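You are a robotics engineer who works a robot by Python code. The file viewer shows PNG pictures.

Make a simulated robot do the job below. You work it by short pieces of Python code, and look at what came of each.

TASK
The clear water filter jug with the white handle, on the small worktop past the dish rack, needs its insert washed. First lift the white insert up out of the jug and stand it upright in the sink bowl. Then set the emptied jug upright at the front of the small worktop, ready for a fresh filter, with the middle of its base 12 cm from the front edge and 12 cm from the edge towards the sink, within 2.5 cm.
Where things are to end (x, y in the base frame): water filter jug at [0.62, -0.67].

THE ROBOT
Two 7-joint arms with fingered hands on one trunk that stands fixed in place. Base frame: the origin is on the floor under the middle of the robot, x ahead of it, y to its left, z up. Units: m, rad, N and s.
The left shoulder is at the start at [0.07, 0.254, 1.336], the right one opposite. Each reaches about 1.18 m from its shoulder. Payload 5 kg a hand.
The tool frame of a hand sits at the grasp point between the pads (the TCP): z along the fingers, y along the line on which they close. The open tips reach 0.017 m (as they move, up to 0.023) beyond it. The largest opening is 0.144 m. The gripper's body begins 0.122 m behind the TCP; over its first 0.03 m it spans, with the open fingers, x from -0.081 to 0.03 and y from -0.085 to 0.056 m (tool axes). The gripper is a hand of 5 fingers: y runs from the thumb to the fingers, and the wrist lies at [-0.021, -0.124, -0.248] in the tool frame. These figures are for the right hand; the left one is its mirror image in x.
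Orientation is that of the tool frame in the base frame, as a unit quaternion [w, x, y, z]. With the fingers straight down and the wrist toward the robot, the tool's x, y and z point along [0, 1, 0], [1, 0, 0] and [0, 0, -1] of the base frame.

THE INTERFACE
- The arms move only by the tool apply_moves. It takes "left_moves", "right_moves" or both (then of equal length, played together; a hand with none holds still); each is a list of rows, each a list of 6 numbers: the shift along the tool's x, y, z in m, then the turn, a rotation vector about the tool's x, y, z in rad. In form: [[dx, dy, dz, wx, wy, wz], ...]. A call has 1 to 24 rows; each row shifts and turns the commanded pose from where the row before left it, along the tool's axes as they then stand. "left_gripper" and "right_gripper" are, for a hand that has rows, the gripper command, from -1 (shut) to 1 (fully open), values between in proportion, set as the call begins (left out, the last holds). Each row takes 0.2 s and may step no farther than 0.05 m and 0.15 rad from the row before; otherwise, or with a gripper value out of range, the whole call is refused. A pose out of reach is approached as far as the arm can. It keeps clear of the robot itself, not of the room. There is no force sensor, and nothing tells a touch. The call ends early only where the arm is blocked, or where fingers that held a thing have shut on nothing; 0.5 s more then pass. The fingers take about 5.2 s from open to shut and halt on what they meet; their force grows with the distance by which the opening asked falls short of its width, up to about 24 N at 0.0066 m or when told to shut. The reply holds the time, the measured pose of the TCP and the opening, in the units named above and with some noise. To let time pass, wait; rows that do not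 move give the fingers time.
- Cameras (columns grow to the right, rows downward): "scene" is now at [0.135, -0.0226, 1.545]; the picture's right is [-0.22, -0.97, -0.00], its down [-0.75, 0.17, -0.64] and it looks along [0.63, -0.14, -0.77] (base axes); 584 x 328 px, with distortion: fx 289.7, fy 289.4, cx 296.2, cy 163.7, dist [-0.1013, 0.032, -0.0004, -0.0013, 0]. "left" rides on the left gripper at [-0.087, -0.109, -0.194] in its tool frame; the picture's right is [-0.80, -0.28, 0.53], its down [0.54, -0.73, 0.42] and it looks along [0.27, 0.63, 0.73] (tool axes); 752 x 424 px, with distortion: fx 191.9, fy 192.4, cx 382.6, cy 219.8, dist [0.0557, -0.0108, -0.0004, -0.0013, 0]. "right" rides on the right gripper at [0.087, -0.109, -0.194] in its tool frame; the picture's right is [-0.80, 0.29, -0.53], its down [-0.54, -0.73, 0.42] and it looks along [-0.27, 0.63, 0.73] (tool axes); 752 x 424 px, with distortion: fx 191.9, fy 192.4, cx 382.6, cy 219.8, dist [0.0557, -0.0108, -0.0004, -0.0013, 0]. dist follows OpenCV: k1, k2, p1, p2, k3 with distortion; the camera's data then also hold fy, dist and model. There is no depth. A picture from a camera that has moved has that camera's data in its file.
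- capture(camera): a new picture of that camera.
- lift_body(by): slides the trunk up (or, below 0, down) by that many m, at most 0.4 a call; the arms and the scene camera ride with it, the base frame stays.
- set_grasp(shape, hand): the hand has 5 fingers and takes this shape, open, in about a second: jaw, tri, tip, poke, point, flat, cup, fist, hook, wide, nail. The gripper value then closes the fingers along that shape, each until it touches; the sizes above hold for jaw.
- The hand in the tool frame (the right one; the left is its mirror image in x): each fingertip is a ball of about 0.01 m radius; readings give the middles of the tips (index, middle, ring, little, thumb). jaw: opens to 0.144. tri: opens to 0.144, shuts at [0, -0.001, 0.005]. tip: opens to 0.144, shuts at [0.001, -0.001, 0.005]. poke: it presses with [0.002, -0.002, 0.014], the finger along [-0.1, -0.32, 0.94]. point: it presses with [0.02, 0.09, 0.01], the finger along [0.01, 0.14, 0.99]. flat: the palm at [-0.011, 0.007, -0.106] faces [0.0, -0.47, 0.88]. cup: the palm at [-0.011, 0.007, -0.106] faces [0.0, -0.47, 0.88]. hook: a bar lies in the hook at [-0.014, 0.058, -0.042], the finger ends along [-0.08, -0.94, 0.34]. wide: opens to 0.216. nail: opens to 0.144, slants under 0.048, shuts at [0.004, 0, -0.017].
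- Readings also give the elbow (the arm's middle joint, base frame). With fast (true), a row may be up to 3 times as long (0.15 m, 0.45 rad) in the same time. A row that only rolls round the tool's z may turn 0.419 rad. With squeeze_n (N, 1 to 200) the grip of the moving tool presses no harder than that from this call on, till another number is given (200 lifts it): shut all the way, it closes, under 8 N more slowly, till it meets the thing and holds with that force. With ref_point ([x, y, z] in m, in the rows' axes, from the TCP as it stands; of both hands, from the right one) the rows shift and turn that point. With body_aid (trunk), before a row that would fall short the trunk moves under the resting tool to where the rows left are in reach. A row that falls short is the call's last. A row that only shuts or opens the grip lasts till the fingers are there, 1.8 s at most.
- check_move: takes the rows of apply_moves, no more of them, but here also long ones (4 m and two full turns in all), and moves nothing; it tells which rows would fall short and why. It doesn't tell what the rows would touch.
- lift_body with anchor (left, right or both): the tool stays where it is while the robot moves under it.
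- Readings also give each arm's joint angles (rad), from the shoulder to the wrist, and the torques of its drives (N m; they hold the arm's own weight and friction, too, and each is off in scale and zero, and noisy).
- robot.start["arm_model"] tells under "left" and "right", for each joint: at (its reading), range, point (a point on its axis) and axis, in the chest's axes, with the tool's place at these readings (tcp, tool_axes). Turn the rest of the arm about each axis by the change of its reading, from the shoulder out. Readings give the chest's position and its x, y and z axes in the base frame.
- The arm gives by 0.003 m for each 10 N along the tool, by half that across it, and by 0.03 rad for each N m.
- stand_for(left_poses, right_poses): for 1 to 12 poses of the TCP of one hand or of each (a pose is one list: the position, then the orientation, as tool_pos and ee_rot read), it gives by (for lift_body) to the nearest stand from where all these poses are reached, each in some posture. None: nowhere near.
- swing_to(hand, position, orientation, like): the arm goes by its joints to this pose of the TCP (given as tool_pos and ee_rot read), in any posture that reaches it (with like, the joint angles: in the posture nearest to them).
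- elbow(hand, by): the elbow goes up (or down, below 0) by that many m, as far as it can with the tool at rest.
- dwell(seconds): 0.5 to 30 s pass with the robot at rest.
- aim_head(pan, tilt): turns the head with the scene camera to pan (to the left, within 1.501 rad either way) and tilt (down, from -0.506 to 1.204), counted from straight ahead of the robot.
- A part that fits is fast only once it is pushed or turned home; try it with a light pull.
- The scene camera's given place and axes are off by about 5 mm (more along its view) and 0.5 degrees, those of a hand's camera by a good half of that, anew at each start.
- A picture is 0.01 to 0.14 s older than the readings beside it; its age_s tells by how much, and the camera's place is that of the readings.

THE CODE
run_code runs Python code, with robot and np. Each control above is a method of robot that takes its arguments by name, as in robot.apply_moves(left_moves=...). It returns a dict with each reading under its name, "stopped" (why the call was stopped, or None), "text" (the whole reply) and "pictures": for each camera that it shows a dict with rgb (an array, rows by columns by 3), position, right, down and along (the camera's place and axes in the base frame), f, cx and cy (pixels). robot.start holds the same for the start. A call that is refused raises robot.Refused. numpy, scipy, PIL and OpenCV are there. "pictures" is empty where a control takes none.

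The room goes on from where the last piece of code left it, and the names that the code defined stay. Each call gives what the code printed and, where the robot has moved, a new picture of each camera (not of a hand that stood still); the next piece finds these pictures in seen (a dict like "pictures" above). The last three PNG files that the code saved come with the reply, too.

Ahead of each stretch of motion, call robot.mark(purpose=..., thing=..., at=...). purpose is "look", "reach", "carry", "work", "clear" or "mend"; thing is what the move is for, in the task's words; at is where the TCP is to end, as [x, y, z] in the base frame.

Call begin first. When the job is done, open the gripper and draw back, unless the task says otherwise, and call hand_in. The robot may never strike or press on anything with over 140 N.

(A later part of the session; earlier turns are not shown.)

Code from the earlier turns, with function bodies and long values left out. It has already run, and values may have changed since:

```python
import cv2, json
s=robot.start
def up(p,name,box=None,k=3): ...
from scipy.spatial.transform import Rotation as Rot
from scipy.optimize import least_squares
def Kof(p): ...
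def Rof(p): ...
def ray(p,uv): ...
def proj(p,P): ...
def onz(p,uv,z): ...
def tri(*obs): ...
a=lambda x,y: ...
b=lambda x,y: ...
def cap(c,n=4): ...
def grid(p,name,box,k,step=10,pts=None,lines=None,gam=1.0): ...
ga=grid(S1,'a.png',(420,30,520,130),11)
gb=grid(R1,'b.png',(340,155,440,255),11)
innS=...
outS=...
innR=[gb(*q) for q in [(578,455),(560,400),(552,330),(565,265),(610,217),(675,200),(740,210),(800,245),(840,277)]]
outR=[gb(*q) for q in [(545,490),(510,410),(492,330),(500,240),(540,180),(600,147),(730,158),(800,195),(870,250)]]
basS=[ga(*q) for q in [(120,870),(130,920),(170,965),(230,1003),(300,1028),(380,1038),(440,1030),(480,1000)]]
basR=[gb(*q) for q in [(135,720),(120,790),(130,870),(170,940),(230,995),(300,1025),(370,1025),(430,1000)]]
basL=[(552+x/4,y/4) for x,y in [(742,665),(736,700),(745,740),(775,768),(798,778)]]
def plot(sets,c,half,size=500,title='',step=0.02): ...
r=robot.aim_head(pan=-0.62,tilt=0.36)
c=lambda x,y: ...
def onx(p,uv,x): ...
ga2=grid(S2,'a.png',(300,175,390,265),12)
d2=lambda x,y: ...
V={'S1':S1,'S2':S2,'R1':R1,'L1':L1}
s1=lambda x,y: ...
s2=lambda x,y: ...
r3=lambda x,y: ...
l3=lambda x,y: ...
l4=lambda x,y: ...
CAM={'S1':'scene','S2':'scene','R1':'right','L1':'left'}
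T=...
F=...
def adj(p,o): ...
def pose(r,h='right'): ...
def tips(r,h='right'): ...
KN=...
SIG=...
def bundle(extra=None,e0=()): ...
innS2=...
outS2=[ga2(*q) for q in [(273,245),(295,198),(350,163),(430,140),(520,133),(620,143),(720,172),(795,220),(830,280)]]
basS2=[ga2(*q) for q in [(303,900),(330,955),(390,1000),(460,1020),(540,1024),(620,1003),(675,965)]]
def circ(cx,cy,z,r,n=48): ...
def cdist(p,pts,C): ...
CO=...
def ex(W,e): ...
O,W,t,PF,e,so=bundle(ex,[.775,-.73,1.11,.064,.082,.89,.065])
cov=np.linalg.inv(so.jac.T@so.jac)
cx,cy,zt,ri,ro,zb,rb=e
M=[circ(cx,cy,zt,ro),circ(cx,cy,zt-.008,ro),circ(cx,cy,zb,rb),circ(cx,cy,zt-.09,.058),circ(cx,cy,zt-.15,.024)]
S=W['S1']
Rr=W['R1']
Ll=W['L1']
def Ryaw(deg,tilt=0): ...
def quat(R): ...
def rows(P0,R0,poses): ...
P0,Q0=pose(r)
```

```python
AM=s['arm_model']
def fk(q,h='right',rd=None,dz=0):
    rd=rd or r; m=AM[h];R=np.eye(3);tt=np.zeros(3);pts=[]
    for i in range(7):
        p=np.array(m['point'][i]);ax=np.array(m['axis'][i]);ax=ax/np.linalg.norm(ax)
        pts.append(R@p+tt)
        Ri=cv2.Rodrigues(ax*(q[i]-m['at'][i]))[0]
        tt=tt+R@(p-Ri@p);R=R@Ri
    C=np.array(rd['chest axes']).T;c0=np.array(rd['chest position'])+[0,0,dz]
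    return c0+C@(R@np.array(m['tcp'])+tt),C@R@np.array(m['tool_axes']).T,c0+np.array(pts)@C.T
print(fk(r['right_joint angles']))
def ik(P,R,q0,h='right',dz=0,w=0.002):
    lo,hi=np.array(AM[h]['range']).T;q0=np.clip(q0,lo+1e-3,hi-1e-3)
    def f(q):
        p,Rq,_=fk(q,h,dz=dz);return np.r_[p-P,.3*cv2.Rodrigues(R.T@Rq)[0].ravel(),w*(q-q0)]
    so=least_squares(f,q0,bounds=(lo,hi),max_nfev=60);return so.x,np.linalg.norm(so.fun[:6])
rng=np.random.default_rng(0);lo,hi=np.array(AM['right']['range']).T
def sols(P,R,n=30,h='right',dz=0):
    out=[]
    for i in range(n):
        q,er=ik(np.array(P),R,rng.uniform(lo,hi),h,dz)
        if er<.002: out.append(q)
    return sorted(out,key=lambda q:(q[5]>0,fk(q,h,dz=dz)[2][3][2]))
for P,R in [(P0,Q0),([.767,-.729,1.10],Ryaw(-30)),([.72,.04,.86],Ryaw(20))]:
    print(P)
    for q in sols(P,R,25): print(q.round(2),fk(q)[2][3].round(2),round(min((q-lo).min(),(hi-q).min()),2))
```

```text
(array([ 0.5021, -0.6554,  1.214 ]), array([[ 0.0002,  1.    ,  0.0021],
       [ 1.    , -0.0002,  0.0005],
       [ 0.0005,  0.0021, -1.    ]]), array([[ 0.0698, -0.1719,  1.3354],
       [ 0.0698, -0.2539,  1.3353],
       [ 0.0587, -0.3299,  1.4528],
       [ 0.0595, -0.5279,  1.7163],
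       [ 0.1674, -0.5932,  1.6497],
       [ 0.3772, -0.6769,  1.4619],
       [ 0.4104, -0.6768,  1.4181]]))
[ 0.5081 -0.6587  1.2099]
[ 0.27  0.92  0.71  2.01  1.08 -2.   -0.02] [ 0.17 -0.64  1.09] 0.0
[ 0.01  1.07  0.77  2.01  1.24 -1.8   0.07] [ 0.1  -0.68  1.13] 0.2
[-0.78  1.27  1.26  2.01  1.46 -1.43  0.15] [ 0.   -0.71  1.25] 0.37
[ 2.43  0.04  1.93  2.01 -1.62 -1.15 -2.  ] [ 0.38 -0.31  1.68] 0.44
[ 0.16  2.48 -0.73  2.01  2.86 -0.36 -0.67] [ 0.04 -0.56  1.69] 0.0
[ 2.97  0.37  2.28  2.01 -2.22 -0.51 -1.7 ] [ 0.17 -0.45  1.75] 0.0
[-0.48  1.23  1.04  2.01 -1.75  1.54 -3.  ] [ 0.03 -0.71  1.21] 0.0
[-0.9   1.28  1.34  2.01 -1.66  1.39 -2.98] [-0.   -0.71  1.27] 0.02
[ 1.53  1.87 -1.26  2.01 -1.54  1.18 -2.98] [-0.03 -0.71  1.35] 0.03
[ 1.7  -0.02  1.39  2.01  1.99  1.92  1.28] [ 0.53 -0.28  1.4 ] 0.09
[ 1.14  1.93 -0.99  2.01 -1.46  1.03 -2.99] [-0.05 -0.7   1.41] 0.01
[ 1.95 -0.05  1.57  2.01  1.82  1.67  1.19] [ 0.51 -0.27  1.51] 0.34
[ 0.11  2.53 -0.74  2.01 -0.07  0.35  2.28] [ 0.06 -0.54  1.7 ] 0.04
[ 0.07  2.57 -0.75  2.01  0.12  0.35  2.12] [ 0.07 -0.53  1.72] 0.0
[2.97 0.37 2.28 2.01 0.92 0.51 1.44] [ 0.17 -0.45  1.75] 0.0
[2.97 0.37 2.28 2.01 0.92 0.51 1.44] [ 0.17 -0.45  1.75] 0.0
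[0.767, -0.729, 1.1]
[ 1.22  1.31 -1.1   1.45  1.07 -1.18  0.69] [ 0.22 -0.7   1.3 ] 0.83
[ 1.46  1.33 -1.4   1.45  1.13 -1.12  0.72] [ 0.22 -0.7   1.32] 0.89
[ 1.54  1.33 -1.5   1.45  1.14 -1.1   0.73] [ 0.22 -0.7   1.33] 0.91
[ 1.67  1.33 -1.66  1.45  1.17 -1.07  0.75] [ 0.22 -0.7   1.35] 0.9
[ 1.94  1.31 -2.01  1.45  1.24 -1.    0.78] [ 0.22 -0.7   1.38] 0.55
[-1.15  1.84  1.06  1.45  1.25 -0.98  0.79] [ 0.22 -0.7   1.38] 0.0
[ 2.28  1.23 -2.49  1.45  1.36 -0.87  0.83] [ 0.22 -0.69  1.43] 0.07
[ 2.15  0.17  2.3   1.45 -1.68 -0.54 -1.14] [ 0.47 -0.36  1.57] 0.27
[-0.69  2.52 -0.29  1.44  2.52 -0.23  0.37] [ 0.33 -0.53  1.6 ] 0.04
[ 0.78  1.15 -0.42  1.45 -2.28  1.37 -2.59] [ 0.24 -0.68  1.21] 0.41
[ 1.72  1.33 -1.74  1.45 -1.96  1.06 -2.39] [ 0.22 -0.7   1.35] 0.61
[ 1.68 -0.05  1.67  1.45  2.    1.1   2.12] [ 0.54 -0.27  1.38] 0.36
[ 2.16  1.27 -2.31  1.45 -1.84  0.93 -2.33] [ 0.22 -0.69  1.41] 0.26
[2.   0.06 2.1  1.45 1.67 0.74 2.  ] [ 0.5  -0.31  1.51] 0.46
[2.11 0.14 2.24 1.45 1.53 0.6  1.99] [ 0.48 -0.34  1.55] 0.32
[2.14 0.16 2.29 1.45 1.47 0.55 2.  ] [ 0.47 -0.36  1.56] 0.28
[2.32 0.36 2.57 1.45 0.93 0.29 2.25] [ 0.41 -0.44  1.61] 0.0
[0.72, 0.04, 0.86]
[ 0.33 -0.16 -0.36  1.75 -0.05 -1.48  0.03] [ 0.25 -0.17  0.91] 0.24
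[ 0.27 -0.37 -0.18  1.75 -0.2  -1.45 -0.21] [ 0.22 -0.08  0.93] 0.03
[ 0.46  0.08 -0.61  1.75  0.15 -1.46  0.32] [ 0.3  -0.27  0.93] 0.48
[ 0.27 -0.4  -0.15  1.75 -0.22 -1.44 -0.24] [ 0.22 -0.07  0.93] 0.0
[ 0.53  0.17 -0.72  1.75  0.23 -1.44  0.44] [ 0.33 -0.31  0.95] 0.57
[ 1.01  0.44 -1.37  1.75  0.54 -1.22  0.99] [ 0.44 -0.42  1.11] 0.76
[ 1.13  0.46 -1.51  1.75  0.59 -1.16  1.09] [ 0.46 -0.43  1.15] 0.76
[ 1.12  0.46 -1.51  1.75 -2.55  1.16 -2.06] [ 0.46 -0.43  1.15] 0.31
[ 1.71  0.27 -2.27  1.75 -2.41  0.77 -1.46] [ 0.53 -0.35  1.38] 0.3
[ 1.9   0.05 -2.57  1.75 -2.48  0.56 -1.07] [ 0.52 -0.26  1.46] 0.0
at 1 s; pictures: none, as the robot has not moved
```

```python
qs=np.array(r['right_joint angles'])
PRE=np.array([.755,-.722,1.20]);RG=Ryaw(-30)
for like in ([1.22,1.31,-1.1,1.45,1.07,-1.18,.69],[1.5,1.33,-1.45,1.45,1.14,-1.1,.73]):
    q1,er=ik(PRE,RG,np.array(like));print(q1,er)
    for u in np.linspace(0,1,9):
        p,Rq,J=fk(qs+(q1-qs)*u);tp=p+np.array([[0,.13,-.012],[0,-.13,-.012],[-.07,.12,-.03]])@Rq.T
        print(round(u,2),p.round(3),'z',Rq[:,2].round(2),'elb',J[3].round(2),'wr',J[5].round(2),'tips',tp.round(2).tolist())
print('left-cam far points',onx(Ll,d2(5,462),1.097),onx(Ll,d2(100,470),1.097),onz(Ll,d2(310,840),.88),onz(Ll,d2(420,840),.88))
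print('scene left',onx(S,c(190,810),.52),onz(S,c(5,460),.88))
PL,QL=pose(r,'left')
for tgt,yw in [([.56,.36,1.20],0),([.56,.36,1.20],-15),([.55,.42,1.18],0),([.58,.38,1.22],15)]:
    print(tgt,yw,robot.check_move(left_moves=rows(PL,QL,[([.70,.0,1.24],Ryaw(yw/3)),(tgt,Ryaw(yw))]))['text'])
```

```text
[ 1.3528  1.3031 -1.0415  1.4635  1.0918 -1.358   0.6344] 4.517326201082252e-06
0.0 [ 0.502 -0.655  1.214] z [ 0.  0. -1.] elb [ 0.06 -0.53  1.72] wr [ 0.38 -0.68  1.46] tips [[0.63, -0.66, 1.23], [0.37, -0.66, 1.23], [0.62, -0.73, 1.24]]
0.12 [ 0.556 -0.73   1.249] z [ 0.29 -0.07 -0.96] elb [ 0.01 -0.59  1.66] wr [ 0.36 -0.72  1.45] tips [[0.68, -0.74, 1.3], [0.43, -0.72, 1.22], [0.65, -0.81, 1.32]]
0.25 [ 0.588 -0.805  1.273] z [ 0.45 -0.18 -0.87] elb [-0.02 -0.63  1.6 ] wr [ 0.36 -0.75  1.43] tips [[0.69, -0.83, 1.35], [0.47, -0.77, 1.22], [0.66, -0.89, 1.36]]
0.38 [ 0.606 -0.869  1.273] z [ 0.5  -0.27 -0.82] elb [-0.02 -0.67  1.53] wr [ 0.38 -0.78  1.41] tips [[0.7, -0.91, 1.36], [0.5, -0.82, 1.21], [0.65, -0.97, 1.37]]
0.5 [ 0.623 -0.908  1.252] z [ 0.47 -0.31 -0.82] elb [-0.01 -0.7   1.46] wr [ 0.41 -0.78  1.39] tips [[0.7, -0.97, 1.33], [0.53, -0.84, 1.19], [0.65, -1.01, 1.34]]
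0.62 [ 0.649 -0.911  1.218] z [ 0.39 -0.29 -0.87] elb [ 0.03 -0.72  1.39] wr [ 0.46 -0.78  1.37] tips [[0.73, -0.99, 1.29], [0.56, -0.83, 1.17], [0.67, -1.03, 1.3]]
0.75 [ 0.684 -0.878  1.19 ] z [ 0.28 -0.2  -0.94] elb [ 0.09 -0.72  1.35] wr [ 0.52 -0.76  1.38] tips [[0.77, -0.96, 1.25], [0.59, -0.79, 1.16], [0.71, -1.0, 1.26]]
0.88 [ 0.723 -0.811  1.181] z [ 0.15 -0.09 -0.98] elb [ 0.15 -0.72  1.32] wr [ 0.58 -0.73  1.4 ] tips [[0.82, -0.89, 1.22], [0.62, -0.73, 1.17], [0.77, -0.94, 1.23]]
1.0 [ 0.755 -0.722  1.2  ] z [ 0.  0. -1.] elb [ 0.22 -0.7   1.32] wr [ 0.64 -0.68  1.45] tips [[0.87, -0.79, 1.21], [0.64, -0.66, 1.21], [0.82, -0.84, 1.23]]
[ 1.6226  1.3286 -1.389   1.4636  1.1646 -1.2875  0.6688] 4.062863215250033e-06
0.0 [ 0.502 -0.655  1.214] z [ 0.  0. -1.] elb [ 0.06 -0.53  1.72] wr [ 0.38 -0.68  1.46] tips [[0.63, -0.66, 1.23], [0.37, -0.66, 1.23], [0.62, -0.73, 1.24]]
0.12 [ 0.541 -0.742  1.249] z [ 0.29 -0.06 -0.96] elb [-0.   -0.58  1.66] wr [ 0.35 -0.73  1.45] tips [[0.66, -0.76, 1.3], [0.41, -0.72, 1.22], [0.64, -0.83, 1.31]]
0.25 [ 0.559 -0.825  1.262] z [ 0.45 -0.16 -0.88] elb [-0.04 -0.63  1.59] wr [ 0.34 -0.77  1.42] tips [[0.66, -0.86, 1.33], [0.45, -0.78, 1.21], [0.62, -0.92, 1.35]]
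0.38 [ 0.571 -0.889  1.248] z [ 0.49 -0.23 -0.84] elb [-0.05 -0.67  1.51] wr [ 0.35 -0.79  1.39] tips [[0.66, -0.94, 1.33], [0.47, -0.83, 1.19], [0.61, -1.0, 1.33]]
0.5 [ 0.591 -0.921  1.213] z [ 0.46 -0.25 -0.85] elb [-0.03 -0.7   1.44] wr [ 0.38 -0.8   1.36] tips [[0.67, -0.99, 1.29], [0.5, -0.84, 1.16], [0.61, -1.04, 1.29]]
0.62 [ 0.626 -0.915  1.175] z [ 0.38 -0.21 -0.9 ] elb [ 0.01 -0.72  1.38] wr [ 0.44 -0.8   1.34] tips [[0.7, -1.0, 1.24], [0.54, -0.83, 1.13], [0.64, -1.04, 1.24]]
0.75 [ 0.673 -0.874  1.153] z [ 0.28 -0.13 -0.95] elb [ 0.07 -0.72  1.35] wr [ 0.51 -0.77  1.35] tips [[0.76, -0.96, 1.2], [0.58, -0.78, 1.13], [0.7, -1.0, 1.21]]
0.88 [ 0.72  -0.805  1.159] z [ 0.15 -0.05 -0.99] elb [ 0.15 -0.72  1.33] wr [ 0.58 -0.73  1.39] tips [[0.82, -0.89, 1.19], [0.62, -0.72, 1.15], [0.76, -0.93, 1.2]]
1.0 [ 0.755 -0.722  1.2  ] z [ 0.  0. -1.] elb [ 0.22 -0.7   1.35] wr [ 0.64 -0.68  1.45] tips [[0.87, -0.79, 1.21], [0.64, -0.66, 1.21], [0.82, -0.84, 1.23]]
left-cam far points [1.097 0.382 1.531] [1.097 0.362 1.485] [0.9434 1.4894 0.88  ] [0.8303 0.9679 0.88  ]
scene left [0.52  0.785 0.312] [0.7926 0.7304 0.88  ]
[0.56, 0.36, 1.2] 0 every row is in reach
left fingertips at the last pose, as now bent (base frame): [[0.639, 0.352, 1.196], [0.64, 0.377, 1.195], [0.641, 0.4, 1.201], [0.638, 0.422, 1.227], [0.475, 0.361, 1.198]]
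[0.56, 0.36, 1.2] -15 every row is in reach
left fingertips at the last pose, as now bent (base frame): [[0.634, 0.331, 1.196], [0.642, 0.355, 1.195], [0.649, 0.377, 1.201], [0.651, 0.399, 1.227], [0.478, 0.382, 1.198]]
[0.55, 0.42, 1.18] 0 every row is in reach
left fingertips at the last pose, as now bent (base frame): [[0.629, 0.412, 1.176], [0.63, 0.437, 1.175], [0.631, 0.46, 1.181], [0.628, 0.482, 1.207], [0.465, 0.421, 1.178]]
[0.58, 0.38, 1.22] 15 every row is in reach
left fingertips at the last pose, as now bent (base frame): [[0.659, 0.393, 1.216], [0.653, 0.418, 1.215], [0.648, 0.44, 1.221], [0.64, 0.461, 1.247], [0.498, 0.359, 1.218]]
at 1 s; pictures: scene
```

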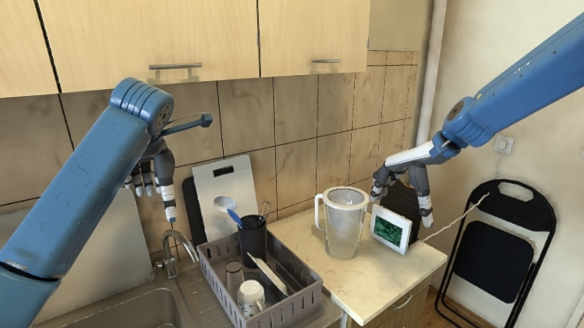

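```python
def ony(p,uv,y):
    o,d=ray(p,uv); return (o+d*(y-o[1])/d[1]).round(3)
for q in [(1290,190),(1335,250),(1400,290)]: print([ony(S,s1(*q),y) for y in(-.95,-1.0)])
for q in [(935,610),(935,690)]: print([ony(Rr,b(*q),y) for y in(-.95,-1.0)])
PRE=np.array([.755,-.722,1.205])
for yw in (-20,-30):
  for like in ([.9,1.2,-.45,1.45,1.0,-1.4,.6],[1.1,1.25,-.75,1.45,1.0,-1.4,.6],[1.35,1.3,-1.04,1.46,1.09,-1.36,.63]):
    q1,er=ik(PRE,Ryaw(yw),np.array(like));dev=0;low=9
    p0=fk(qs)[0];dirn=(PRE-p0)/np.linalg.norm(PRE-p0)
    for u in np.linspace(0,1,21):
        p,Rq,J=fk(qs+(q1-qs)*u);tp=p+np.array([[0,.13,-.012],[0,-.13,-.012],[-.07,.12,-.03]])@Rq.T
        dev=max(dev,np.linalg.norm(np.cross(p-p0,dirn)));low=min(low,tp[:,2].min())
    print(yw,q1.round(2),round(dev,3),round(low,3), 'lift',ik(np.array([.767,-.729,1.29]),Ryaw(yw),q1)[0].round(2))
```

```text
[array([ 0.717, -0.95 ,  1.141]), array([ 0.749, -1.   ,  1.119])]
[array([ 0.661, -0.95 ,  1.124]), array([ 0.689, -1.   ,  1.102])]
[array([ 0.606, -0.95 ,  1.126]), array([ 0.631, -1.   ,  1.103])]
[array([ 0.637, -0.95 ,  1.142]), array([ 0.669, -1.   ,  1.107])]
[array([ 0.593, -0.95 ,  1.139]), array([ 0.619, -1.   ,  1.104])]
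-20 [ 0.99  1.19 -0.48  1.43  1.02 -1.46  0.35] 0.2 1.2 lift [ 1.22  1.11 -0.51  1.31  0.96 -1.6   0.25]
-20 [ 1.13  1.26 -0.71  1.43  1.11 -1.38  0.39] 0.209 1.185 lift [ 1.33  1.17 -0.71  1.31  1.06 -1.53  0.3 ]
-20 [ 1.35  1.31 -1.02  1.43  1.2  -1.3   0.43] 0.225 1.162 lift [ 1.5   1.22 -0.99  1.31  1.17 -1.45  0.34]
-30 [ 1.    1.18 -0.5   1.46  0.92 -1.52  0.53] 0.196 1.197 lift [ 1.23  1.1  -0.53  1.34  0.86 -1.65  0.43]
-30 [ 1.13  1.24 -0.72  1.46  1.   -1.45  0.58] 0.205 1.184 lift [ 1.33  1.15 -0.72  1.34  0.96 -1.59  0.48]
-30 [ 1.36  1.3  -1.03  1.46  1.09 -1.37  0.63] 0.22 1.16 lift [ 1.5   1.21 -1.    1.34  1.07 -1.5   0.53]
at 1 s; pictures: none, as the robot has not moved
```

```python
def brief(r,h='right'):
    print('t',r['time_s'],'stopped',r['stopped'])
    for k in('tool_pos','ee_rot','grip_width','fingertips','joint angles','joint torques','elbow'):print(h,k,r[h+'_'+k])
    print('chest',r['chest position'])
robot.mark(purpose='reach',thing='white insert',at=PRE.tolist())
r1=robot.set_grasp(shape='wide',hand='right');brief(r1)
r2=robot.swing_to(hand='right',position=PRE.tolist(),orientation=[float(v) for v in quat(RG)],like=[1.0,1.18,-.5,1.46,.92,-1.52,.53]);brief(r2)
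S3=cap('scene',5);R3=cap('right',5)
up(R3,'a.png',None,2);up(S3,'b.png',(220,60,480,280),4.5)
```

```text
t 2.2 stopped None
right tool_pos [0.508, -0.6588, 1.2097]
right ee_rot [0.0, 0.707, 0.707, 0.0]
right grip_width 0.2144
right fingertips [[0.009, 0.116, -0.0229], [-0.0155, 0.1171, -0.0236], [-0.0397, 0.1172, -0.0272], [-0.0645, 0.1072, -0.0507], [-0.0001, -0.1189, -0.0217]]
right joint angles [0.094, 2.569, -0.761, 2.023, 0.086, 0.344, 2.145]
right joint torques [12.08, 27.86, 5.65, -15.24, 0.45, -1.8, -0.12]
right elbow [0.0615, -0.5266, 1.7195]
chest [0.0062, -0.0043, 1.3349]
t 8.7 stopped None
right tool_pos [0.7552, -0.7219, 1.2064]
right ee_rot [0.001, 0.867, 0.499, 0.001]
right grip_width 0.2154
right fingertips [[0.0091, 0.117, -0.0245], [-0.0156, 0.1175, -0.0241], [-0.0388, 0.1184, -0.0298], [-0.0659, 0.1128, -0.0567], [0.0001, -0.1198, -0.0233]]
right joint angles [0.991, 1.196, -0.489, 1.496, 0.92, -1.527, 0.552]
right joint torques [24.85, 20.92, 11.8, 8.86, -1.62, 2.27, -0.09]
right elbow [0.2408, -0.6833, 1.2594]
chest [0.0082, -0.0036, 1.3349]
at 9 s; pictures: scene, right, a.png, b.png
```

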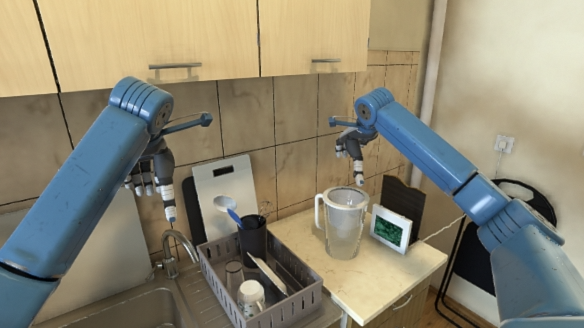

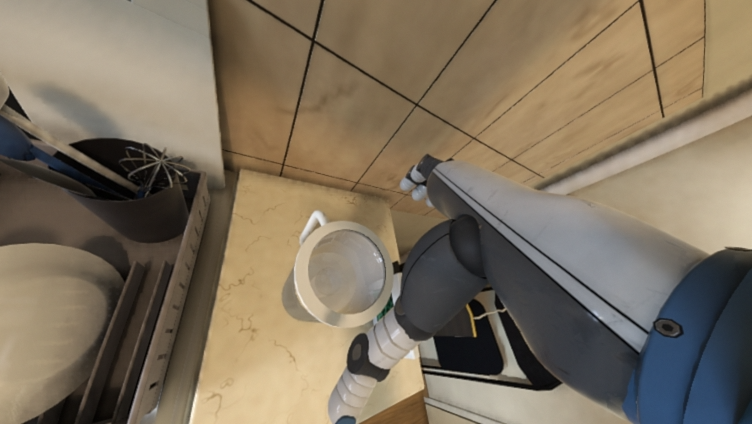

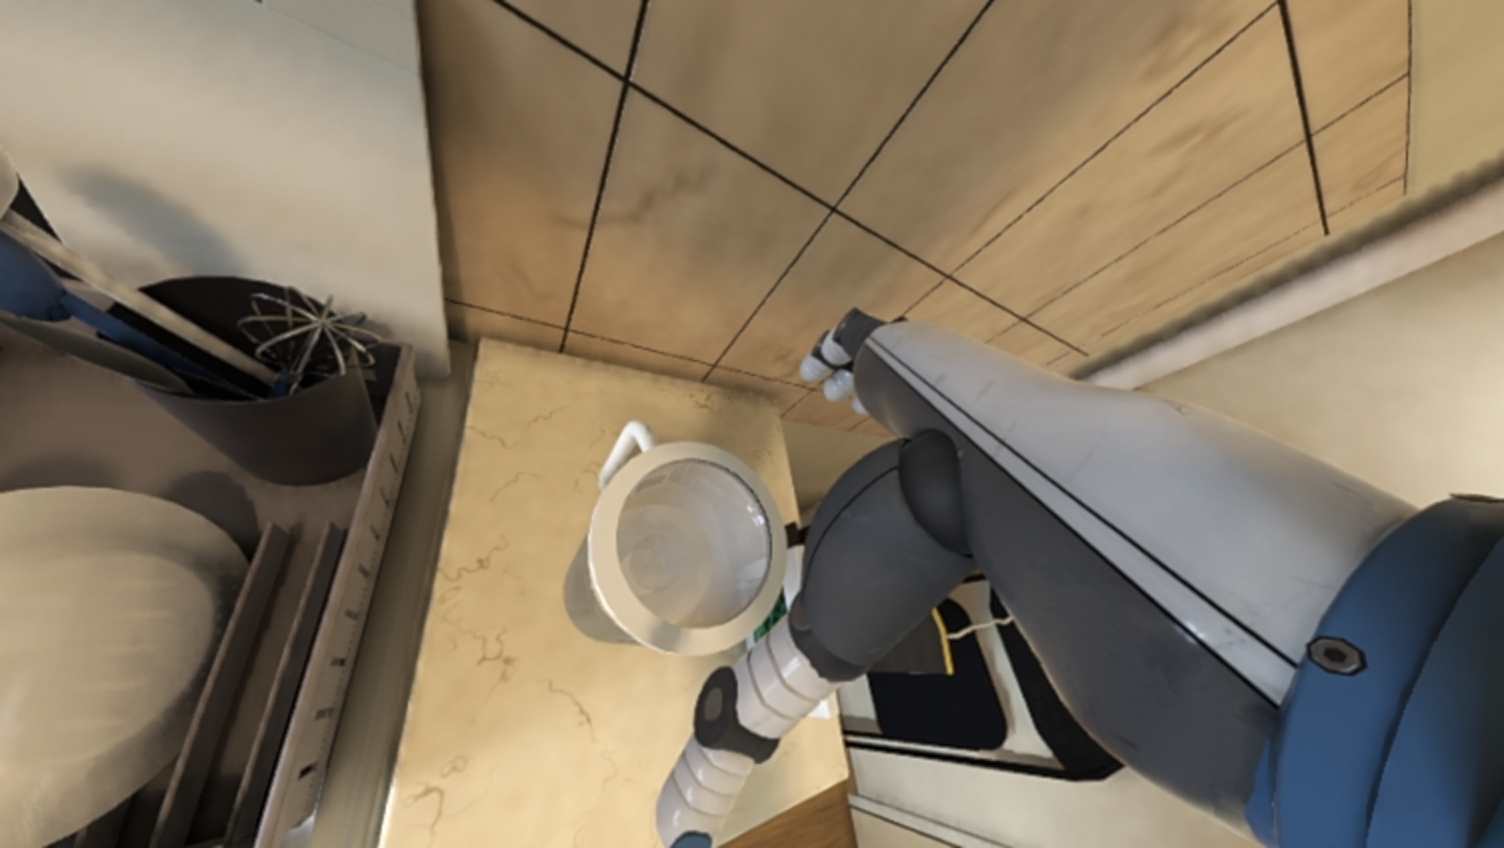

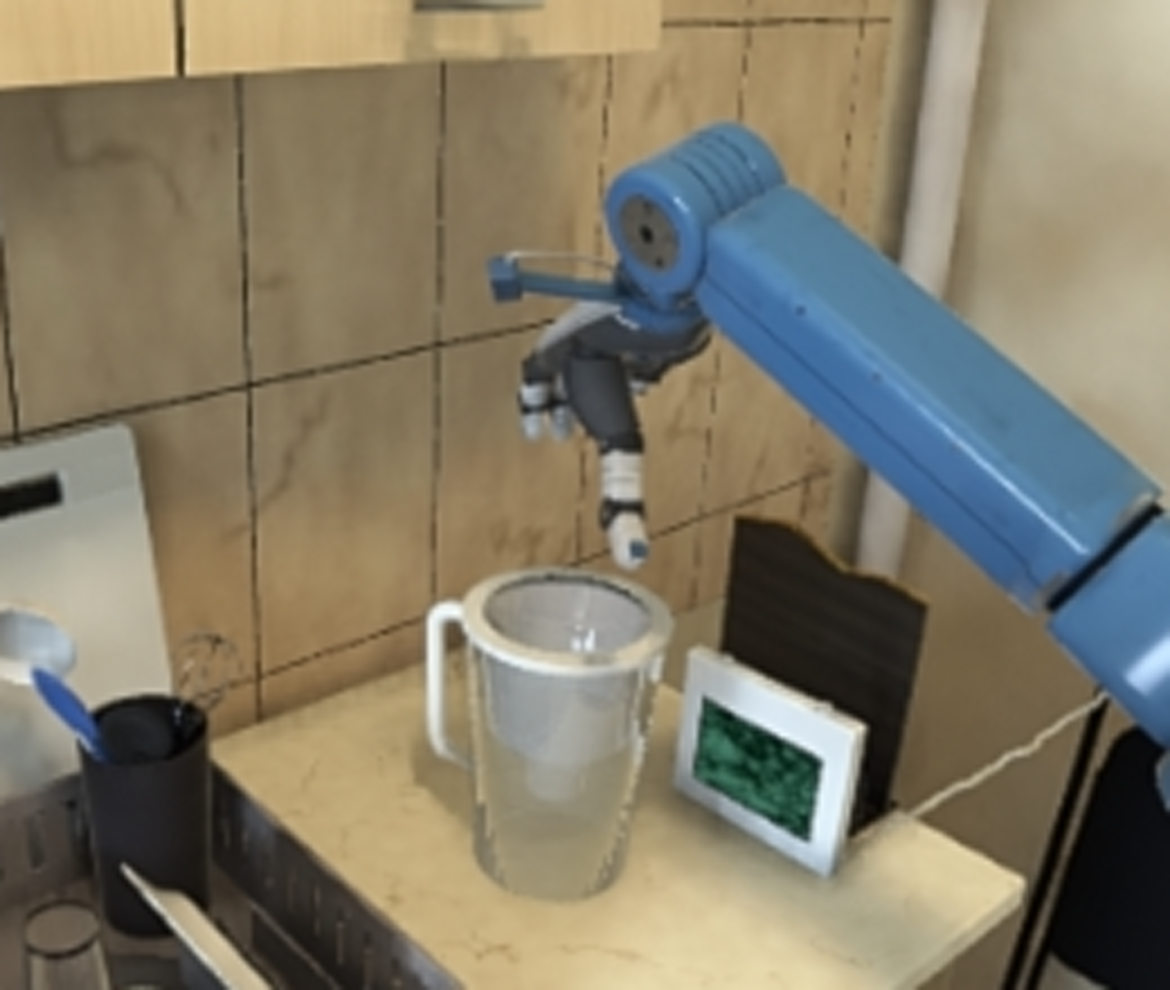

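```python
M=[circ(cx,cy,zt,ro),circ(cx,cy,zt,ri),circ(cx,cy,zb,rb)]
g3=grid(R3,'a.png',(275,205,405,335),9)
grid(adj(R3,O['right']),'b.png',(275,150,445,424),4,pts=M+[tips(r2)])
g3s=grid(adj(S3,O['scene']),'c.png',(310,100,390,200),11,pts=[tips(r2),[R3['position']]])
```

```text
at 9 s; pictures: a.png, b.png, c.png
```

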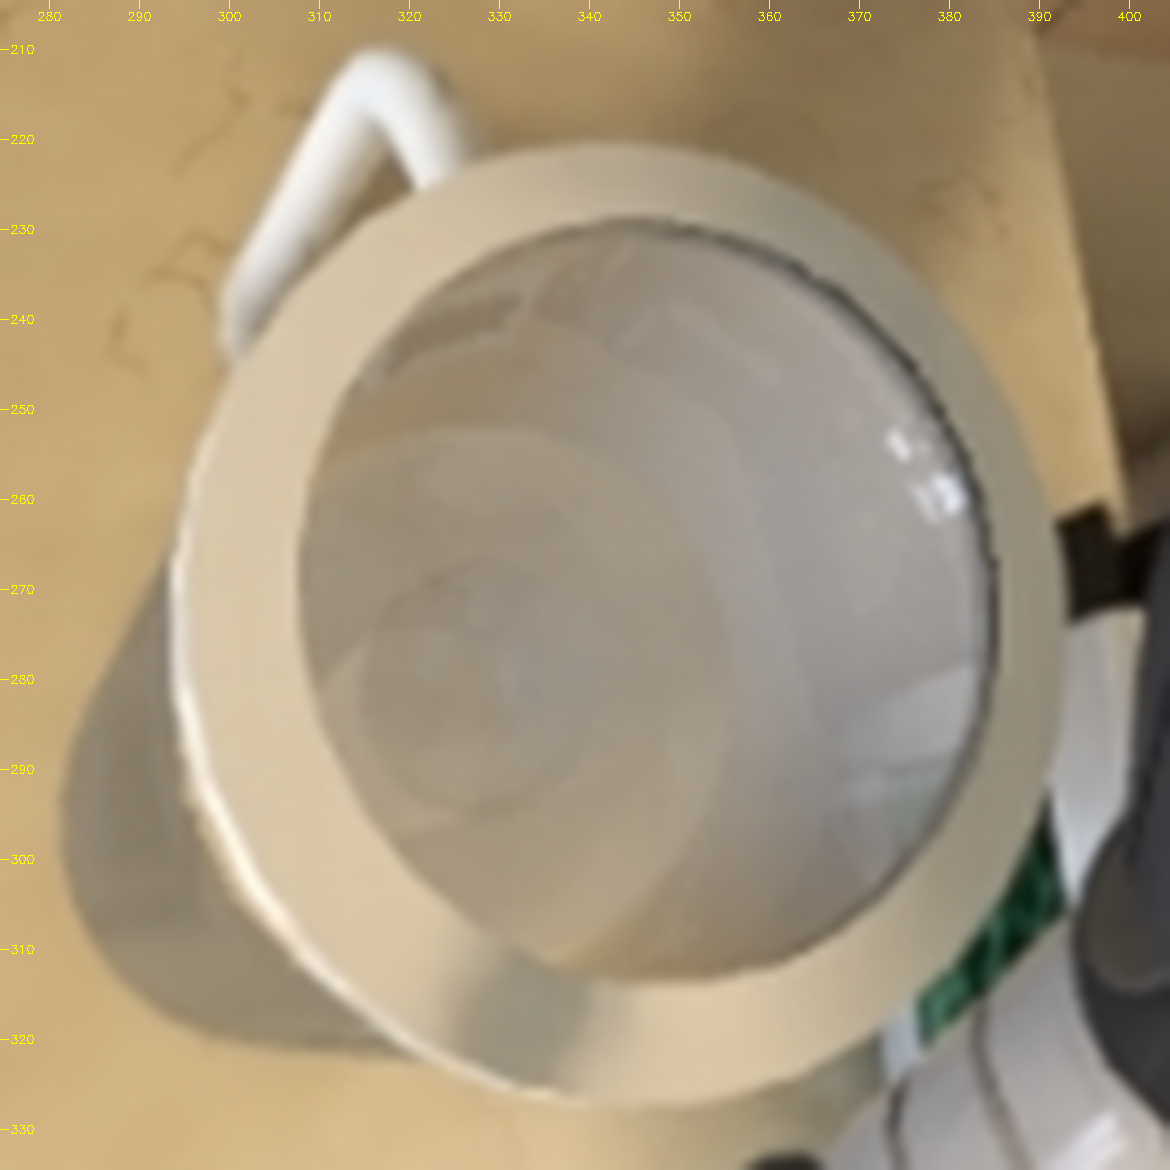

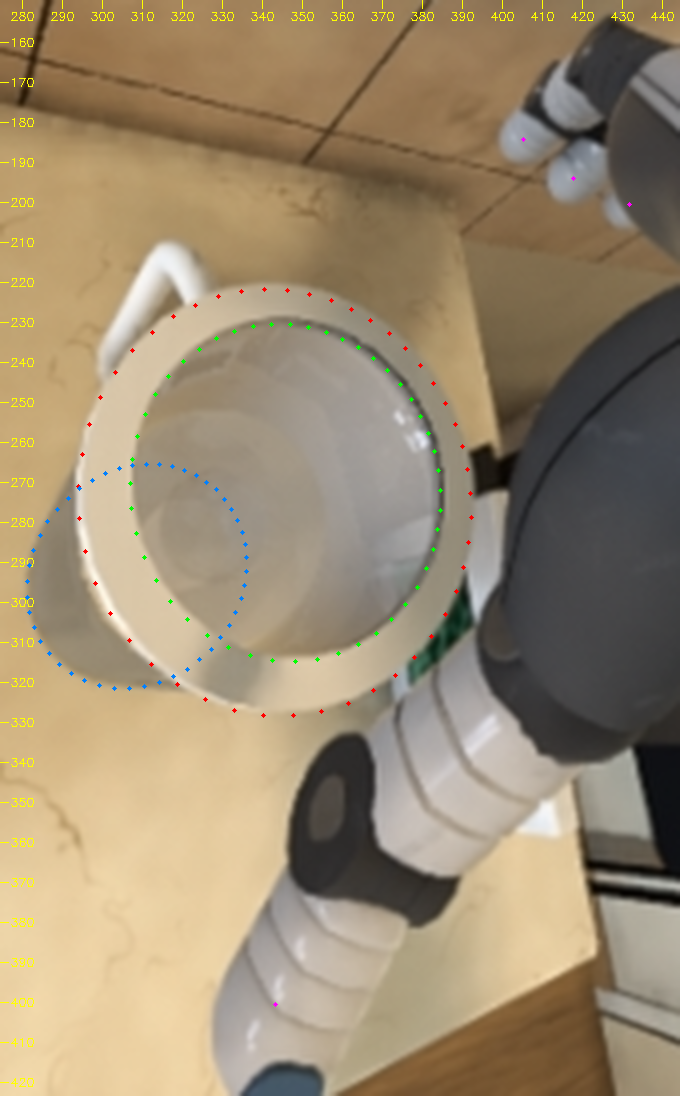

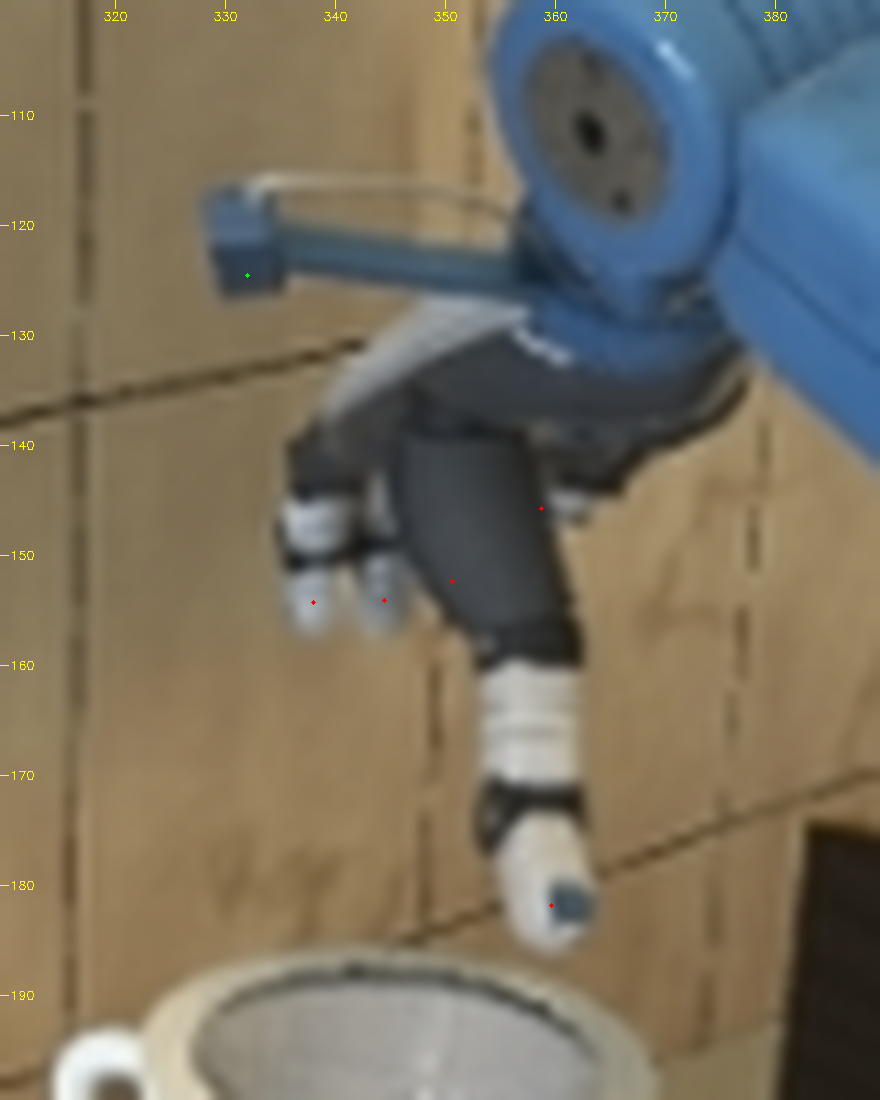

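```python
V['R3']=R3;CAM['R3']='right';V['S3']=S3;CAM['S3']='scene'
T+=[('R3',2,1,d2(627,81)),('R3',3,1,d2(834,209)),('R3',4,1,d2(948,277)),('R3',5,1,d2(1022,318)),('R3',2,0,d2(567,329)),('R3',3,0,d2(714,365)),('R3',5,2,d2(1308,137))]
F['wFR'].append(('R3',d2(847,777)))
KN+=[('S3',g3s(553,912),tips(r2)[4],1.),('S3',g3s(313,607),tips(r2)[0],1.),('S3',g3s(383,607),tips(r2)[1],1.)]
CO['inn'].append(('R3',[g3(*q) for q in [(298,580),(320,440),(400,320),(520,238),(640,214),(780,250),(900,340),(975,470),(999,600),(975,760),(900,880),(790,962),(670,983),(430,895),(335,745)]]))
CO['out'].append(('R3',[g3(*q) for q in [(300,285),(400,203),(610,141),(760,170),(900,258),(1000,385),(1060,560),(1066,680),(1040,825),(930,990),(780,1085),(650,1105)]]))
CO['bas'].append(('R3',[g3(*q) for q in [(75,740),(58,830),(75,920),(130,1000),(200,1040)]]))
O,W,t,PF,e,so=bundle(ex,e);print(O,t,e);[print(k,v) for k,v in PF.items()]
cx,cy,zt,ri,ro,zb,rb=e
from scipy.interpolate import PchipInterpolator,CubicSpline
from scipy.spatial.transform import Slerp
def path(way,n,ease=(True,True),kn=None):
    Ps=np.array([w[0] for w in way],float);d=np.r_[0,np.cumsum(np.linalg.norm(np.diff(Ps,axis=0),axis=1)+1e-6)]
    sp=PchipInterpolator(d,Ps);sl=Slerp(d,Rot.from_matrix([w[1] for w in way]))
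    i=np.arange(n)+.5;kn=kn or max(n/4,1);v=np.ones(n)
    if ease[0]:v=np.minimum(v,(i+.3)/kn)
    if ease[1]:v=np.minimum(v,(n-i+.3)/kn)
    u=np.minimum(np.cumsum(v)/v.sum()*d[-1],d[-1])
    return [(sp(x),sl(x).as_matrix()) for x in u]
def mx(rw):
    a_=np.array(rw);return np.linalg.norm(a_[:,:3],axis=1).max().round(4),np.linalg.norm(a_[:,3:],axis=1).max().round(4)
CR=(PRE.copy(),RG.copy());CL=(np.array([.8195,-.157,1.2553]),Ryaw(0))
G=np.array([cx,cy,zt-.002])+RG[:,0]*0.004
pr=path([CR,((G[0],G[1],1.16),RG),(G,RG)],18)
pl=path([CL,((.70,.0,1.24),Ryaw(-5)),((.56,.40,1.20),Ryaw(-15))],18)
rr=rows(*CR,pr);rl=rows(*CL,pl);print(G,mx(rr),mx(rl))
ck=robot.check_move(right_moves=rr,left_moves=rl)['text'];print(ck)
if 'short' not in ck:
    robot.mark(purpose='reach',thing='white insert',at=G.tolist())
    r3_=robot.apply_moves(right_moves=rr,left_moves=rl,right_gripper=2*.186/.216-1);CR=pr[-1];CL=pl[-1]
    brief(r3_);brief(r3_,'left');print(tips(r3_))
    S4=cap('scene',4);R4=cap('right',4)
    M=[circ(cx,cy,zt,ro),circ(cx,cy,zt,ri),tips(r3_)]
    grid(adj(R4,O['right']),'a.png',(250,150,480,424),4,pts=M);grid(adj(S4,O['scene']),'b.png',(300,150,400,265),10,pts=M)
```

```text
rms 0.5941977130027151 max 3.7317213894328347
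{'scene': array([ 0.0019,  0.0034,  0.0034, -0.0052,  0.0052,  0.0062]), 'right': array([0.0019, 0.0035, 0.0034, 0.0021, 0.003 , 0.0011]), 'left': array([-0.0038,  0.0021, -0.0007, -0.0022, -0.0001, -0.0023])} [ 1.0977 -0.2063 -0.2208  0.9299  0.3009] [ 0.7687 -0.7307  1.1142  0.0659  0.0821  0.8843  0.0641]
rackFR [ 0.627  -0.5088  0.9673]
rackFL [ 0.6282 -0.2592  0.9649]
rackBL [ 1.0015 -0.259   0.9651]
mug [ 0.73   -0.3261  0.9602]
wFL [ 0.5013 -0.5581  0.8729]
wFR [ 0.5004 -1.0242  0.8811]
cab [ 0.7713 -0.7901  1.5334]
slot [ 1.0813 -0.4156  1.1852]
drain [0.8231 0.036  0.7107]
[ 0.7707 -0.7272  1.1122] (np.float64(0.007), np.float64(0.0)) (np.float64(0.0453), np.float64(0.0195))
every row is in reach
left fingertips at the last pose, as now bent (base frame): [[0.634, 0.372, 1.197], [0.641, 0.396, 1.196], [0.648, 0.417, 1.202], [0.651, 0.439, 1.228], [0.478, 0.423, 1.199]]
right fingertips at the last pose, as now bent (base frame): [[0.877, -0.778, 1.137], [0.865, -0.8, 1.136], [0.854, -0.821, 1.141], [0.836, -0.841, 1.169], [0.667, -0.667, 1.135]]
t 13.4 stopped None
right tool_pos [0.7705, -0.7271, 1.1136]
right ee_rot [-0.001, 0.866, 0.5, -0.001]
right grip_width 0.1857
right fingertips [[0.0089, 0.1017, -0.0104], [-0.0161, 0.1035, -0.0088], [-0.0391, 0.1037, -0.0151], [-0.0619, 0.1006, -0.0415], [0.0005, -0.1044, -0.0093]]
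right joint angles [0.833, 1.175, -0.475, 1.454, 0.892, -1.372, 0.571]
right joint torques [25.85, 24.53, 12.04, 8.82, -1.56, 2.26, -0.16]
right elbow [0.2361, -0.6791, 1.2276]
chest [0.0055, 0.0001, 1.3373]
t 13.4 stopped None
left tool_pos [0.5576, 0.4013, 1.2022]
left ee_rot [-0.001, 0.792, 0.61, -0.002]
left grip_width 0.1435
left fingertips [[-0.0093, 0.0807, 0.0051], [0.0165, 0.0822, 0.0053], [0.0386, 0.0835, 0.0006], [0.061, 0.0799, -0.0268], [-0.0006, -0.083, 0.0019]]
left joint angles [1.133, 1.545, -0.817, 2.295, 1.457, -1.248, 0.527]
left joint torques [17.82, 11.25, 16.54, -0.25, -0.62, 1.16, -0.47]
left elbow [0.1161, 0.7217, 1.3443]
chest [0.0055, 0.0001, 1.3373]
[[ 0.8631 -0.7702  1.1237]
 [ 0.8521 -0.7928  1.1221]
 [ 0.8408 -0.8128  1.1284]
 [ 0.8268 -0.831   1.1549]
 [ 0.6804 -0.6745  1.1232]]
at 13 s; pictures: scene, right, left, a.png, b.png
```

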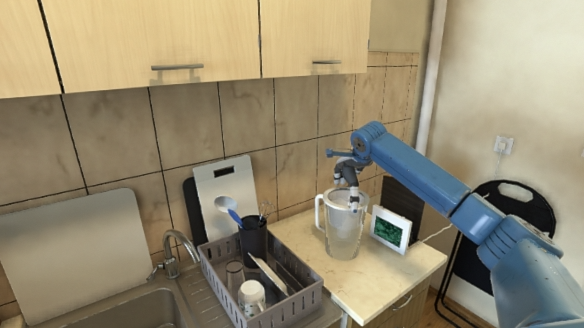

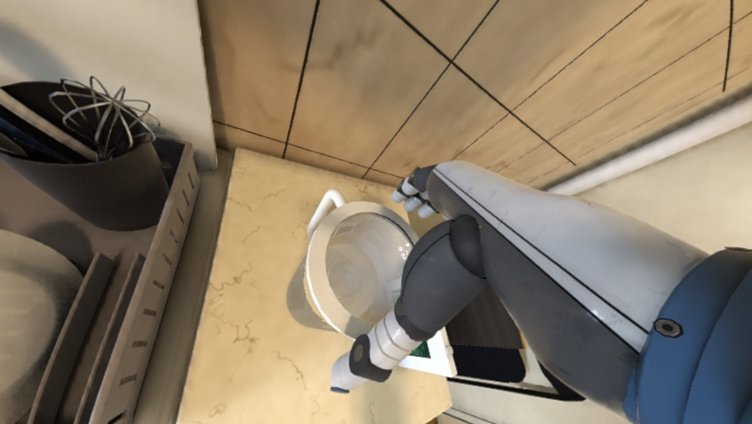

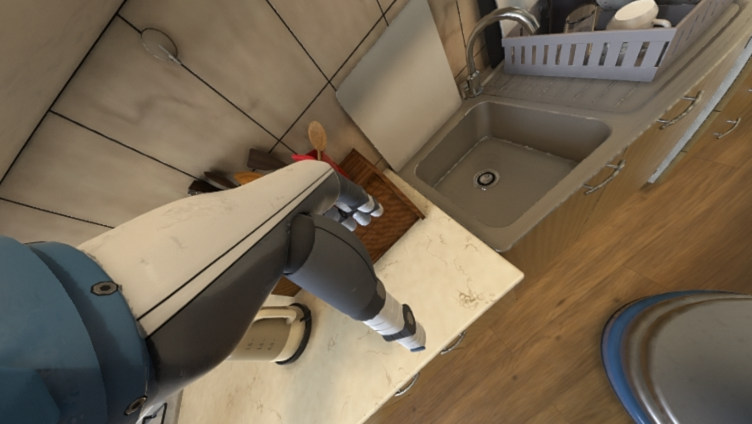

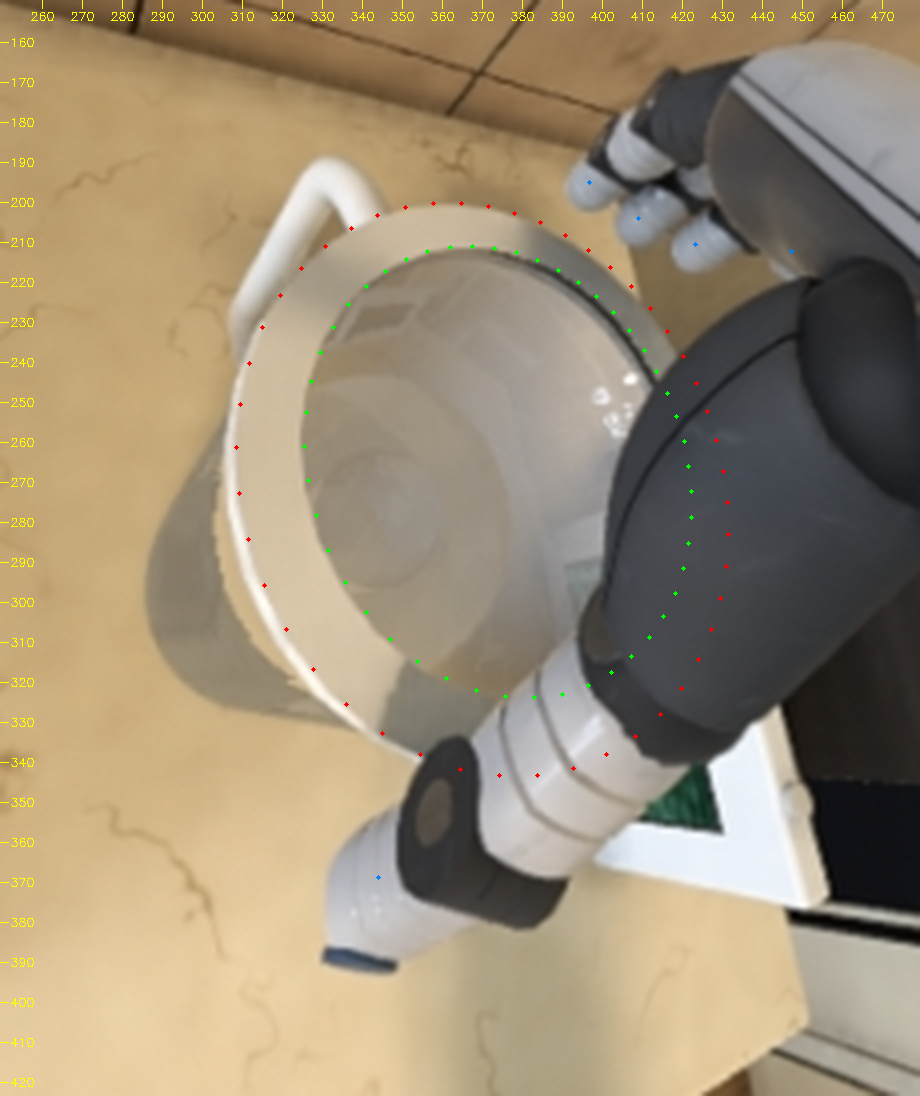

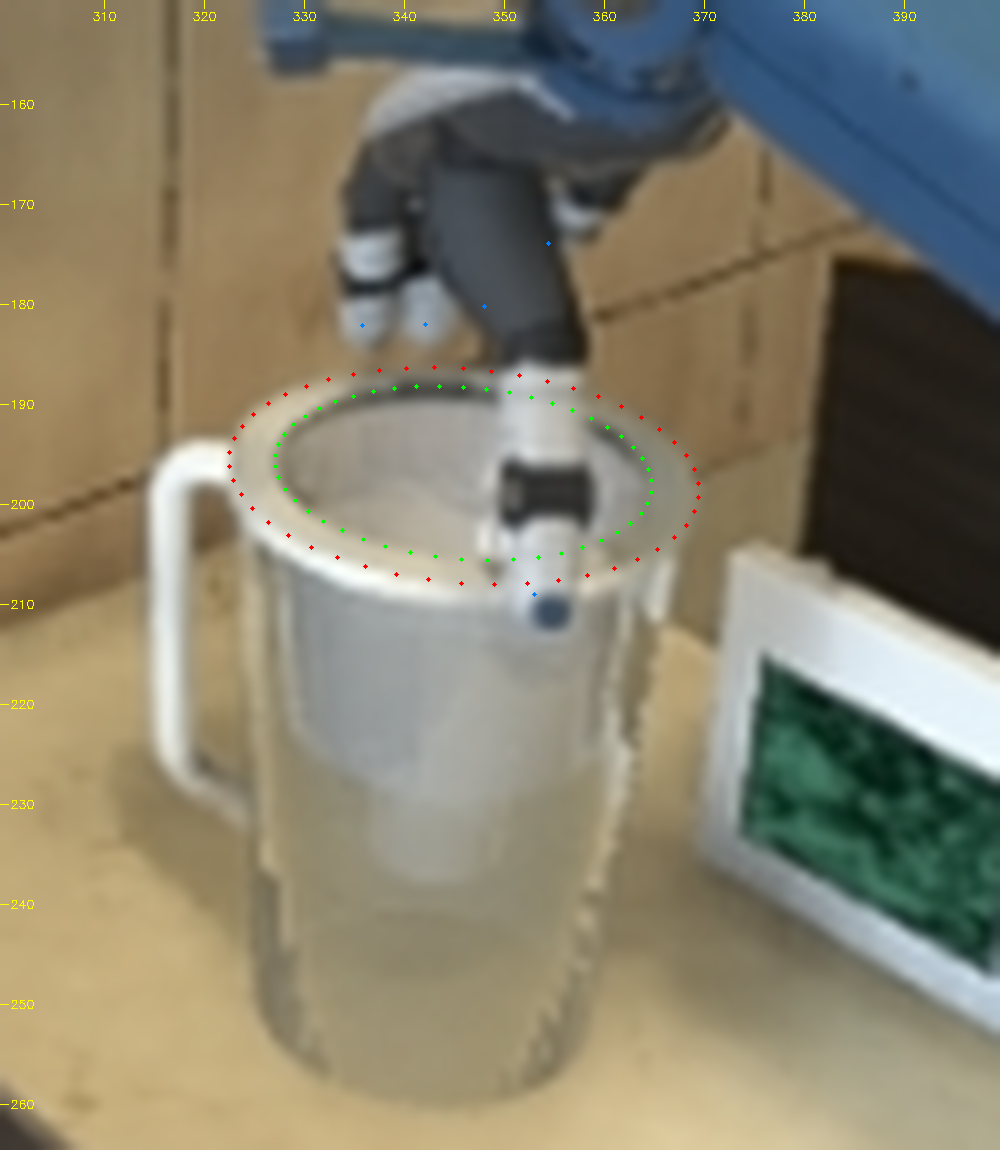

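```python
def go(ps,**k):
    global CR
    rw=rows(*CR,ps);r_=robot.apply_moves(right_moves=rw,**k);CR=(np.array(ps[-1][0],float),ps[-1][1]);return r_
gv=lambda w:2*w/.216-1
G2=G+[0,0,-.0075]
robot.mark(purpose='reach',thing='white insert',at=G2.tolist())
r4=go(path([CR,(G2,RG)],2))
r4=go([CR]*4,right_gripper=gv(.150),squeeze_n=14);brief(r4);tp=tips(r4);print(tp,np.hypot(tp[:,0]-cx,tp[:,1]-cy))
S5=cap('scene',3);R5=cap('right',3)
M=[circ(cx,cy,zt,ro),circ(cx,cy,zt,ri),tp]
grid(adj(R5,O['right']),'a.png',(250,150,480,424),4,pts=M);grid(adj(S5,O['scene']),'b.png',(300,150,400,265),10,pts=M)
```

```text
t 15.9 stopped None
right tool_pos [0.769, -0.7272, 1.1071]
right ee_rot [0.001, 0.867, 0.499, 0.003]
right grip_width 0.1594
right fingertips [[0.009, 0.09, 0.0014], [-0.0161, 0.0885, 0.0025], [-0.039, 0.0806, -0.0003], [-0.0617, 0.0785, -0.0255], [0.0009, -0.0906, -0.0028]]
right joint angles [0.815, 1.178, -0.473, 1.459, 0.89, -1.356, 0.578]
right joint torques [23.98, 24.54, 11.2, 8.73, -1.51, 1.81, -0.1]
right elbow [0.2318, -0.6786, 1.225]
chest [0.0053, 0.0003, 1.3373]
[[ 0.8513 -0.7646  1.1062]
 [ 0.8374 -0.7856  1.105 ]
 [ 0.8191 -0.8014  1.1076]
 [ 0.8057 -0.82    1.1327]
 [ 0.6911 -0.6809  1.1095]] [0.0893 0.088  0.0868 0.0967 0.0922]
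at 16 s; pictures: scene, right, a.png, b.png
```

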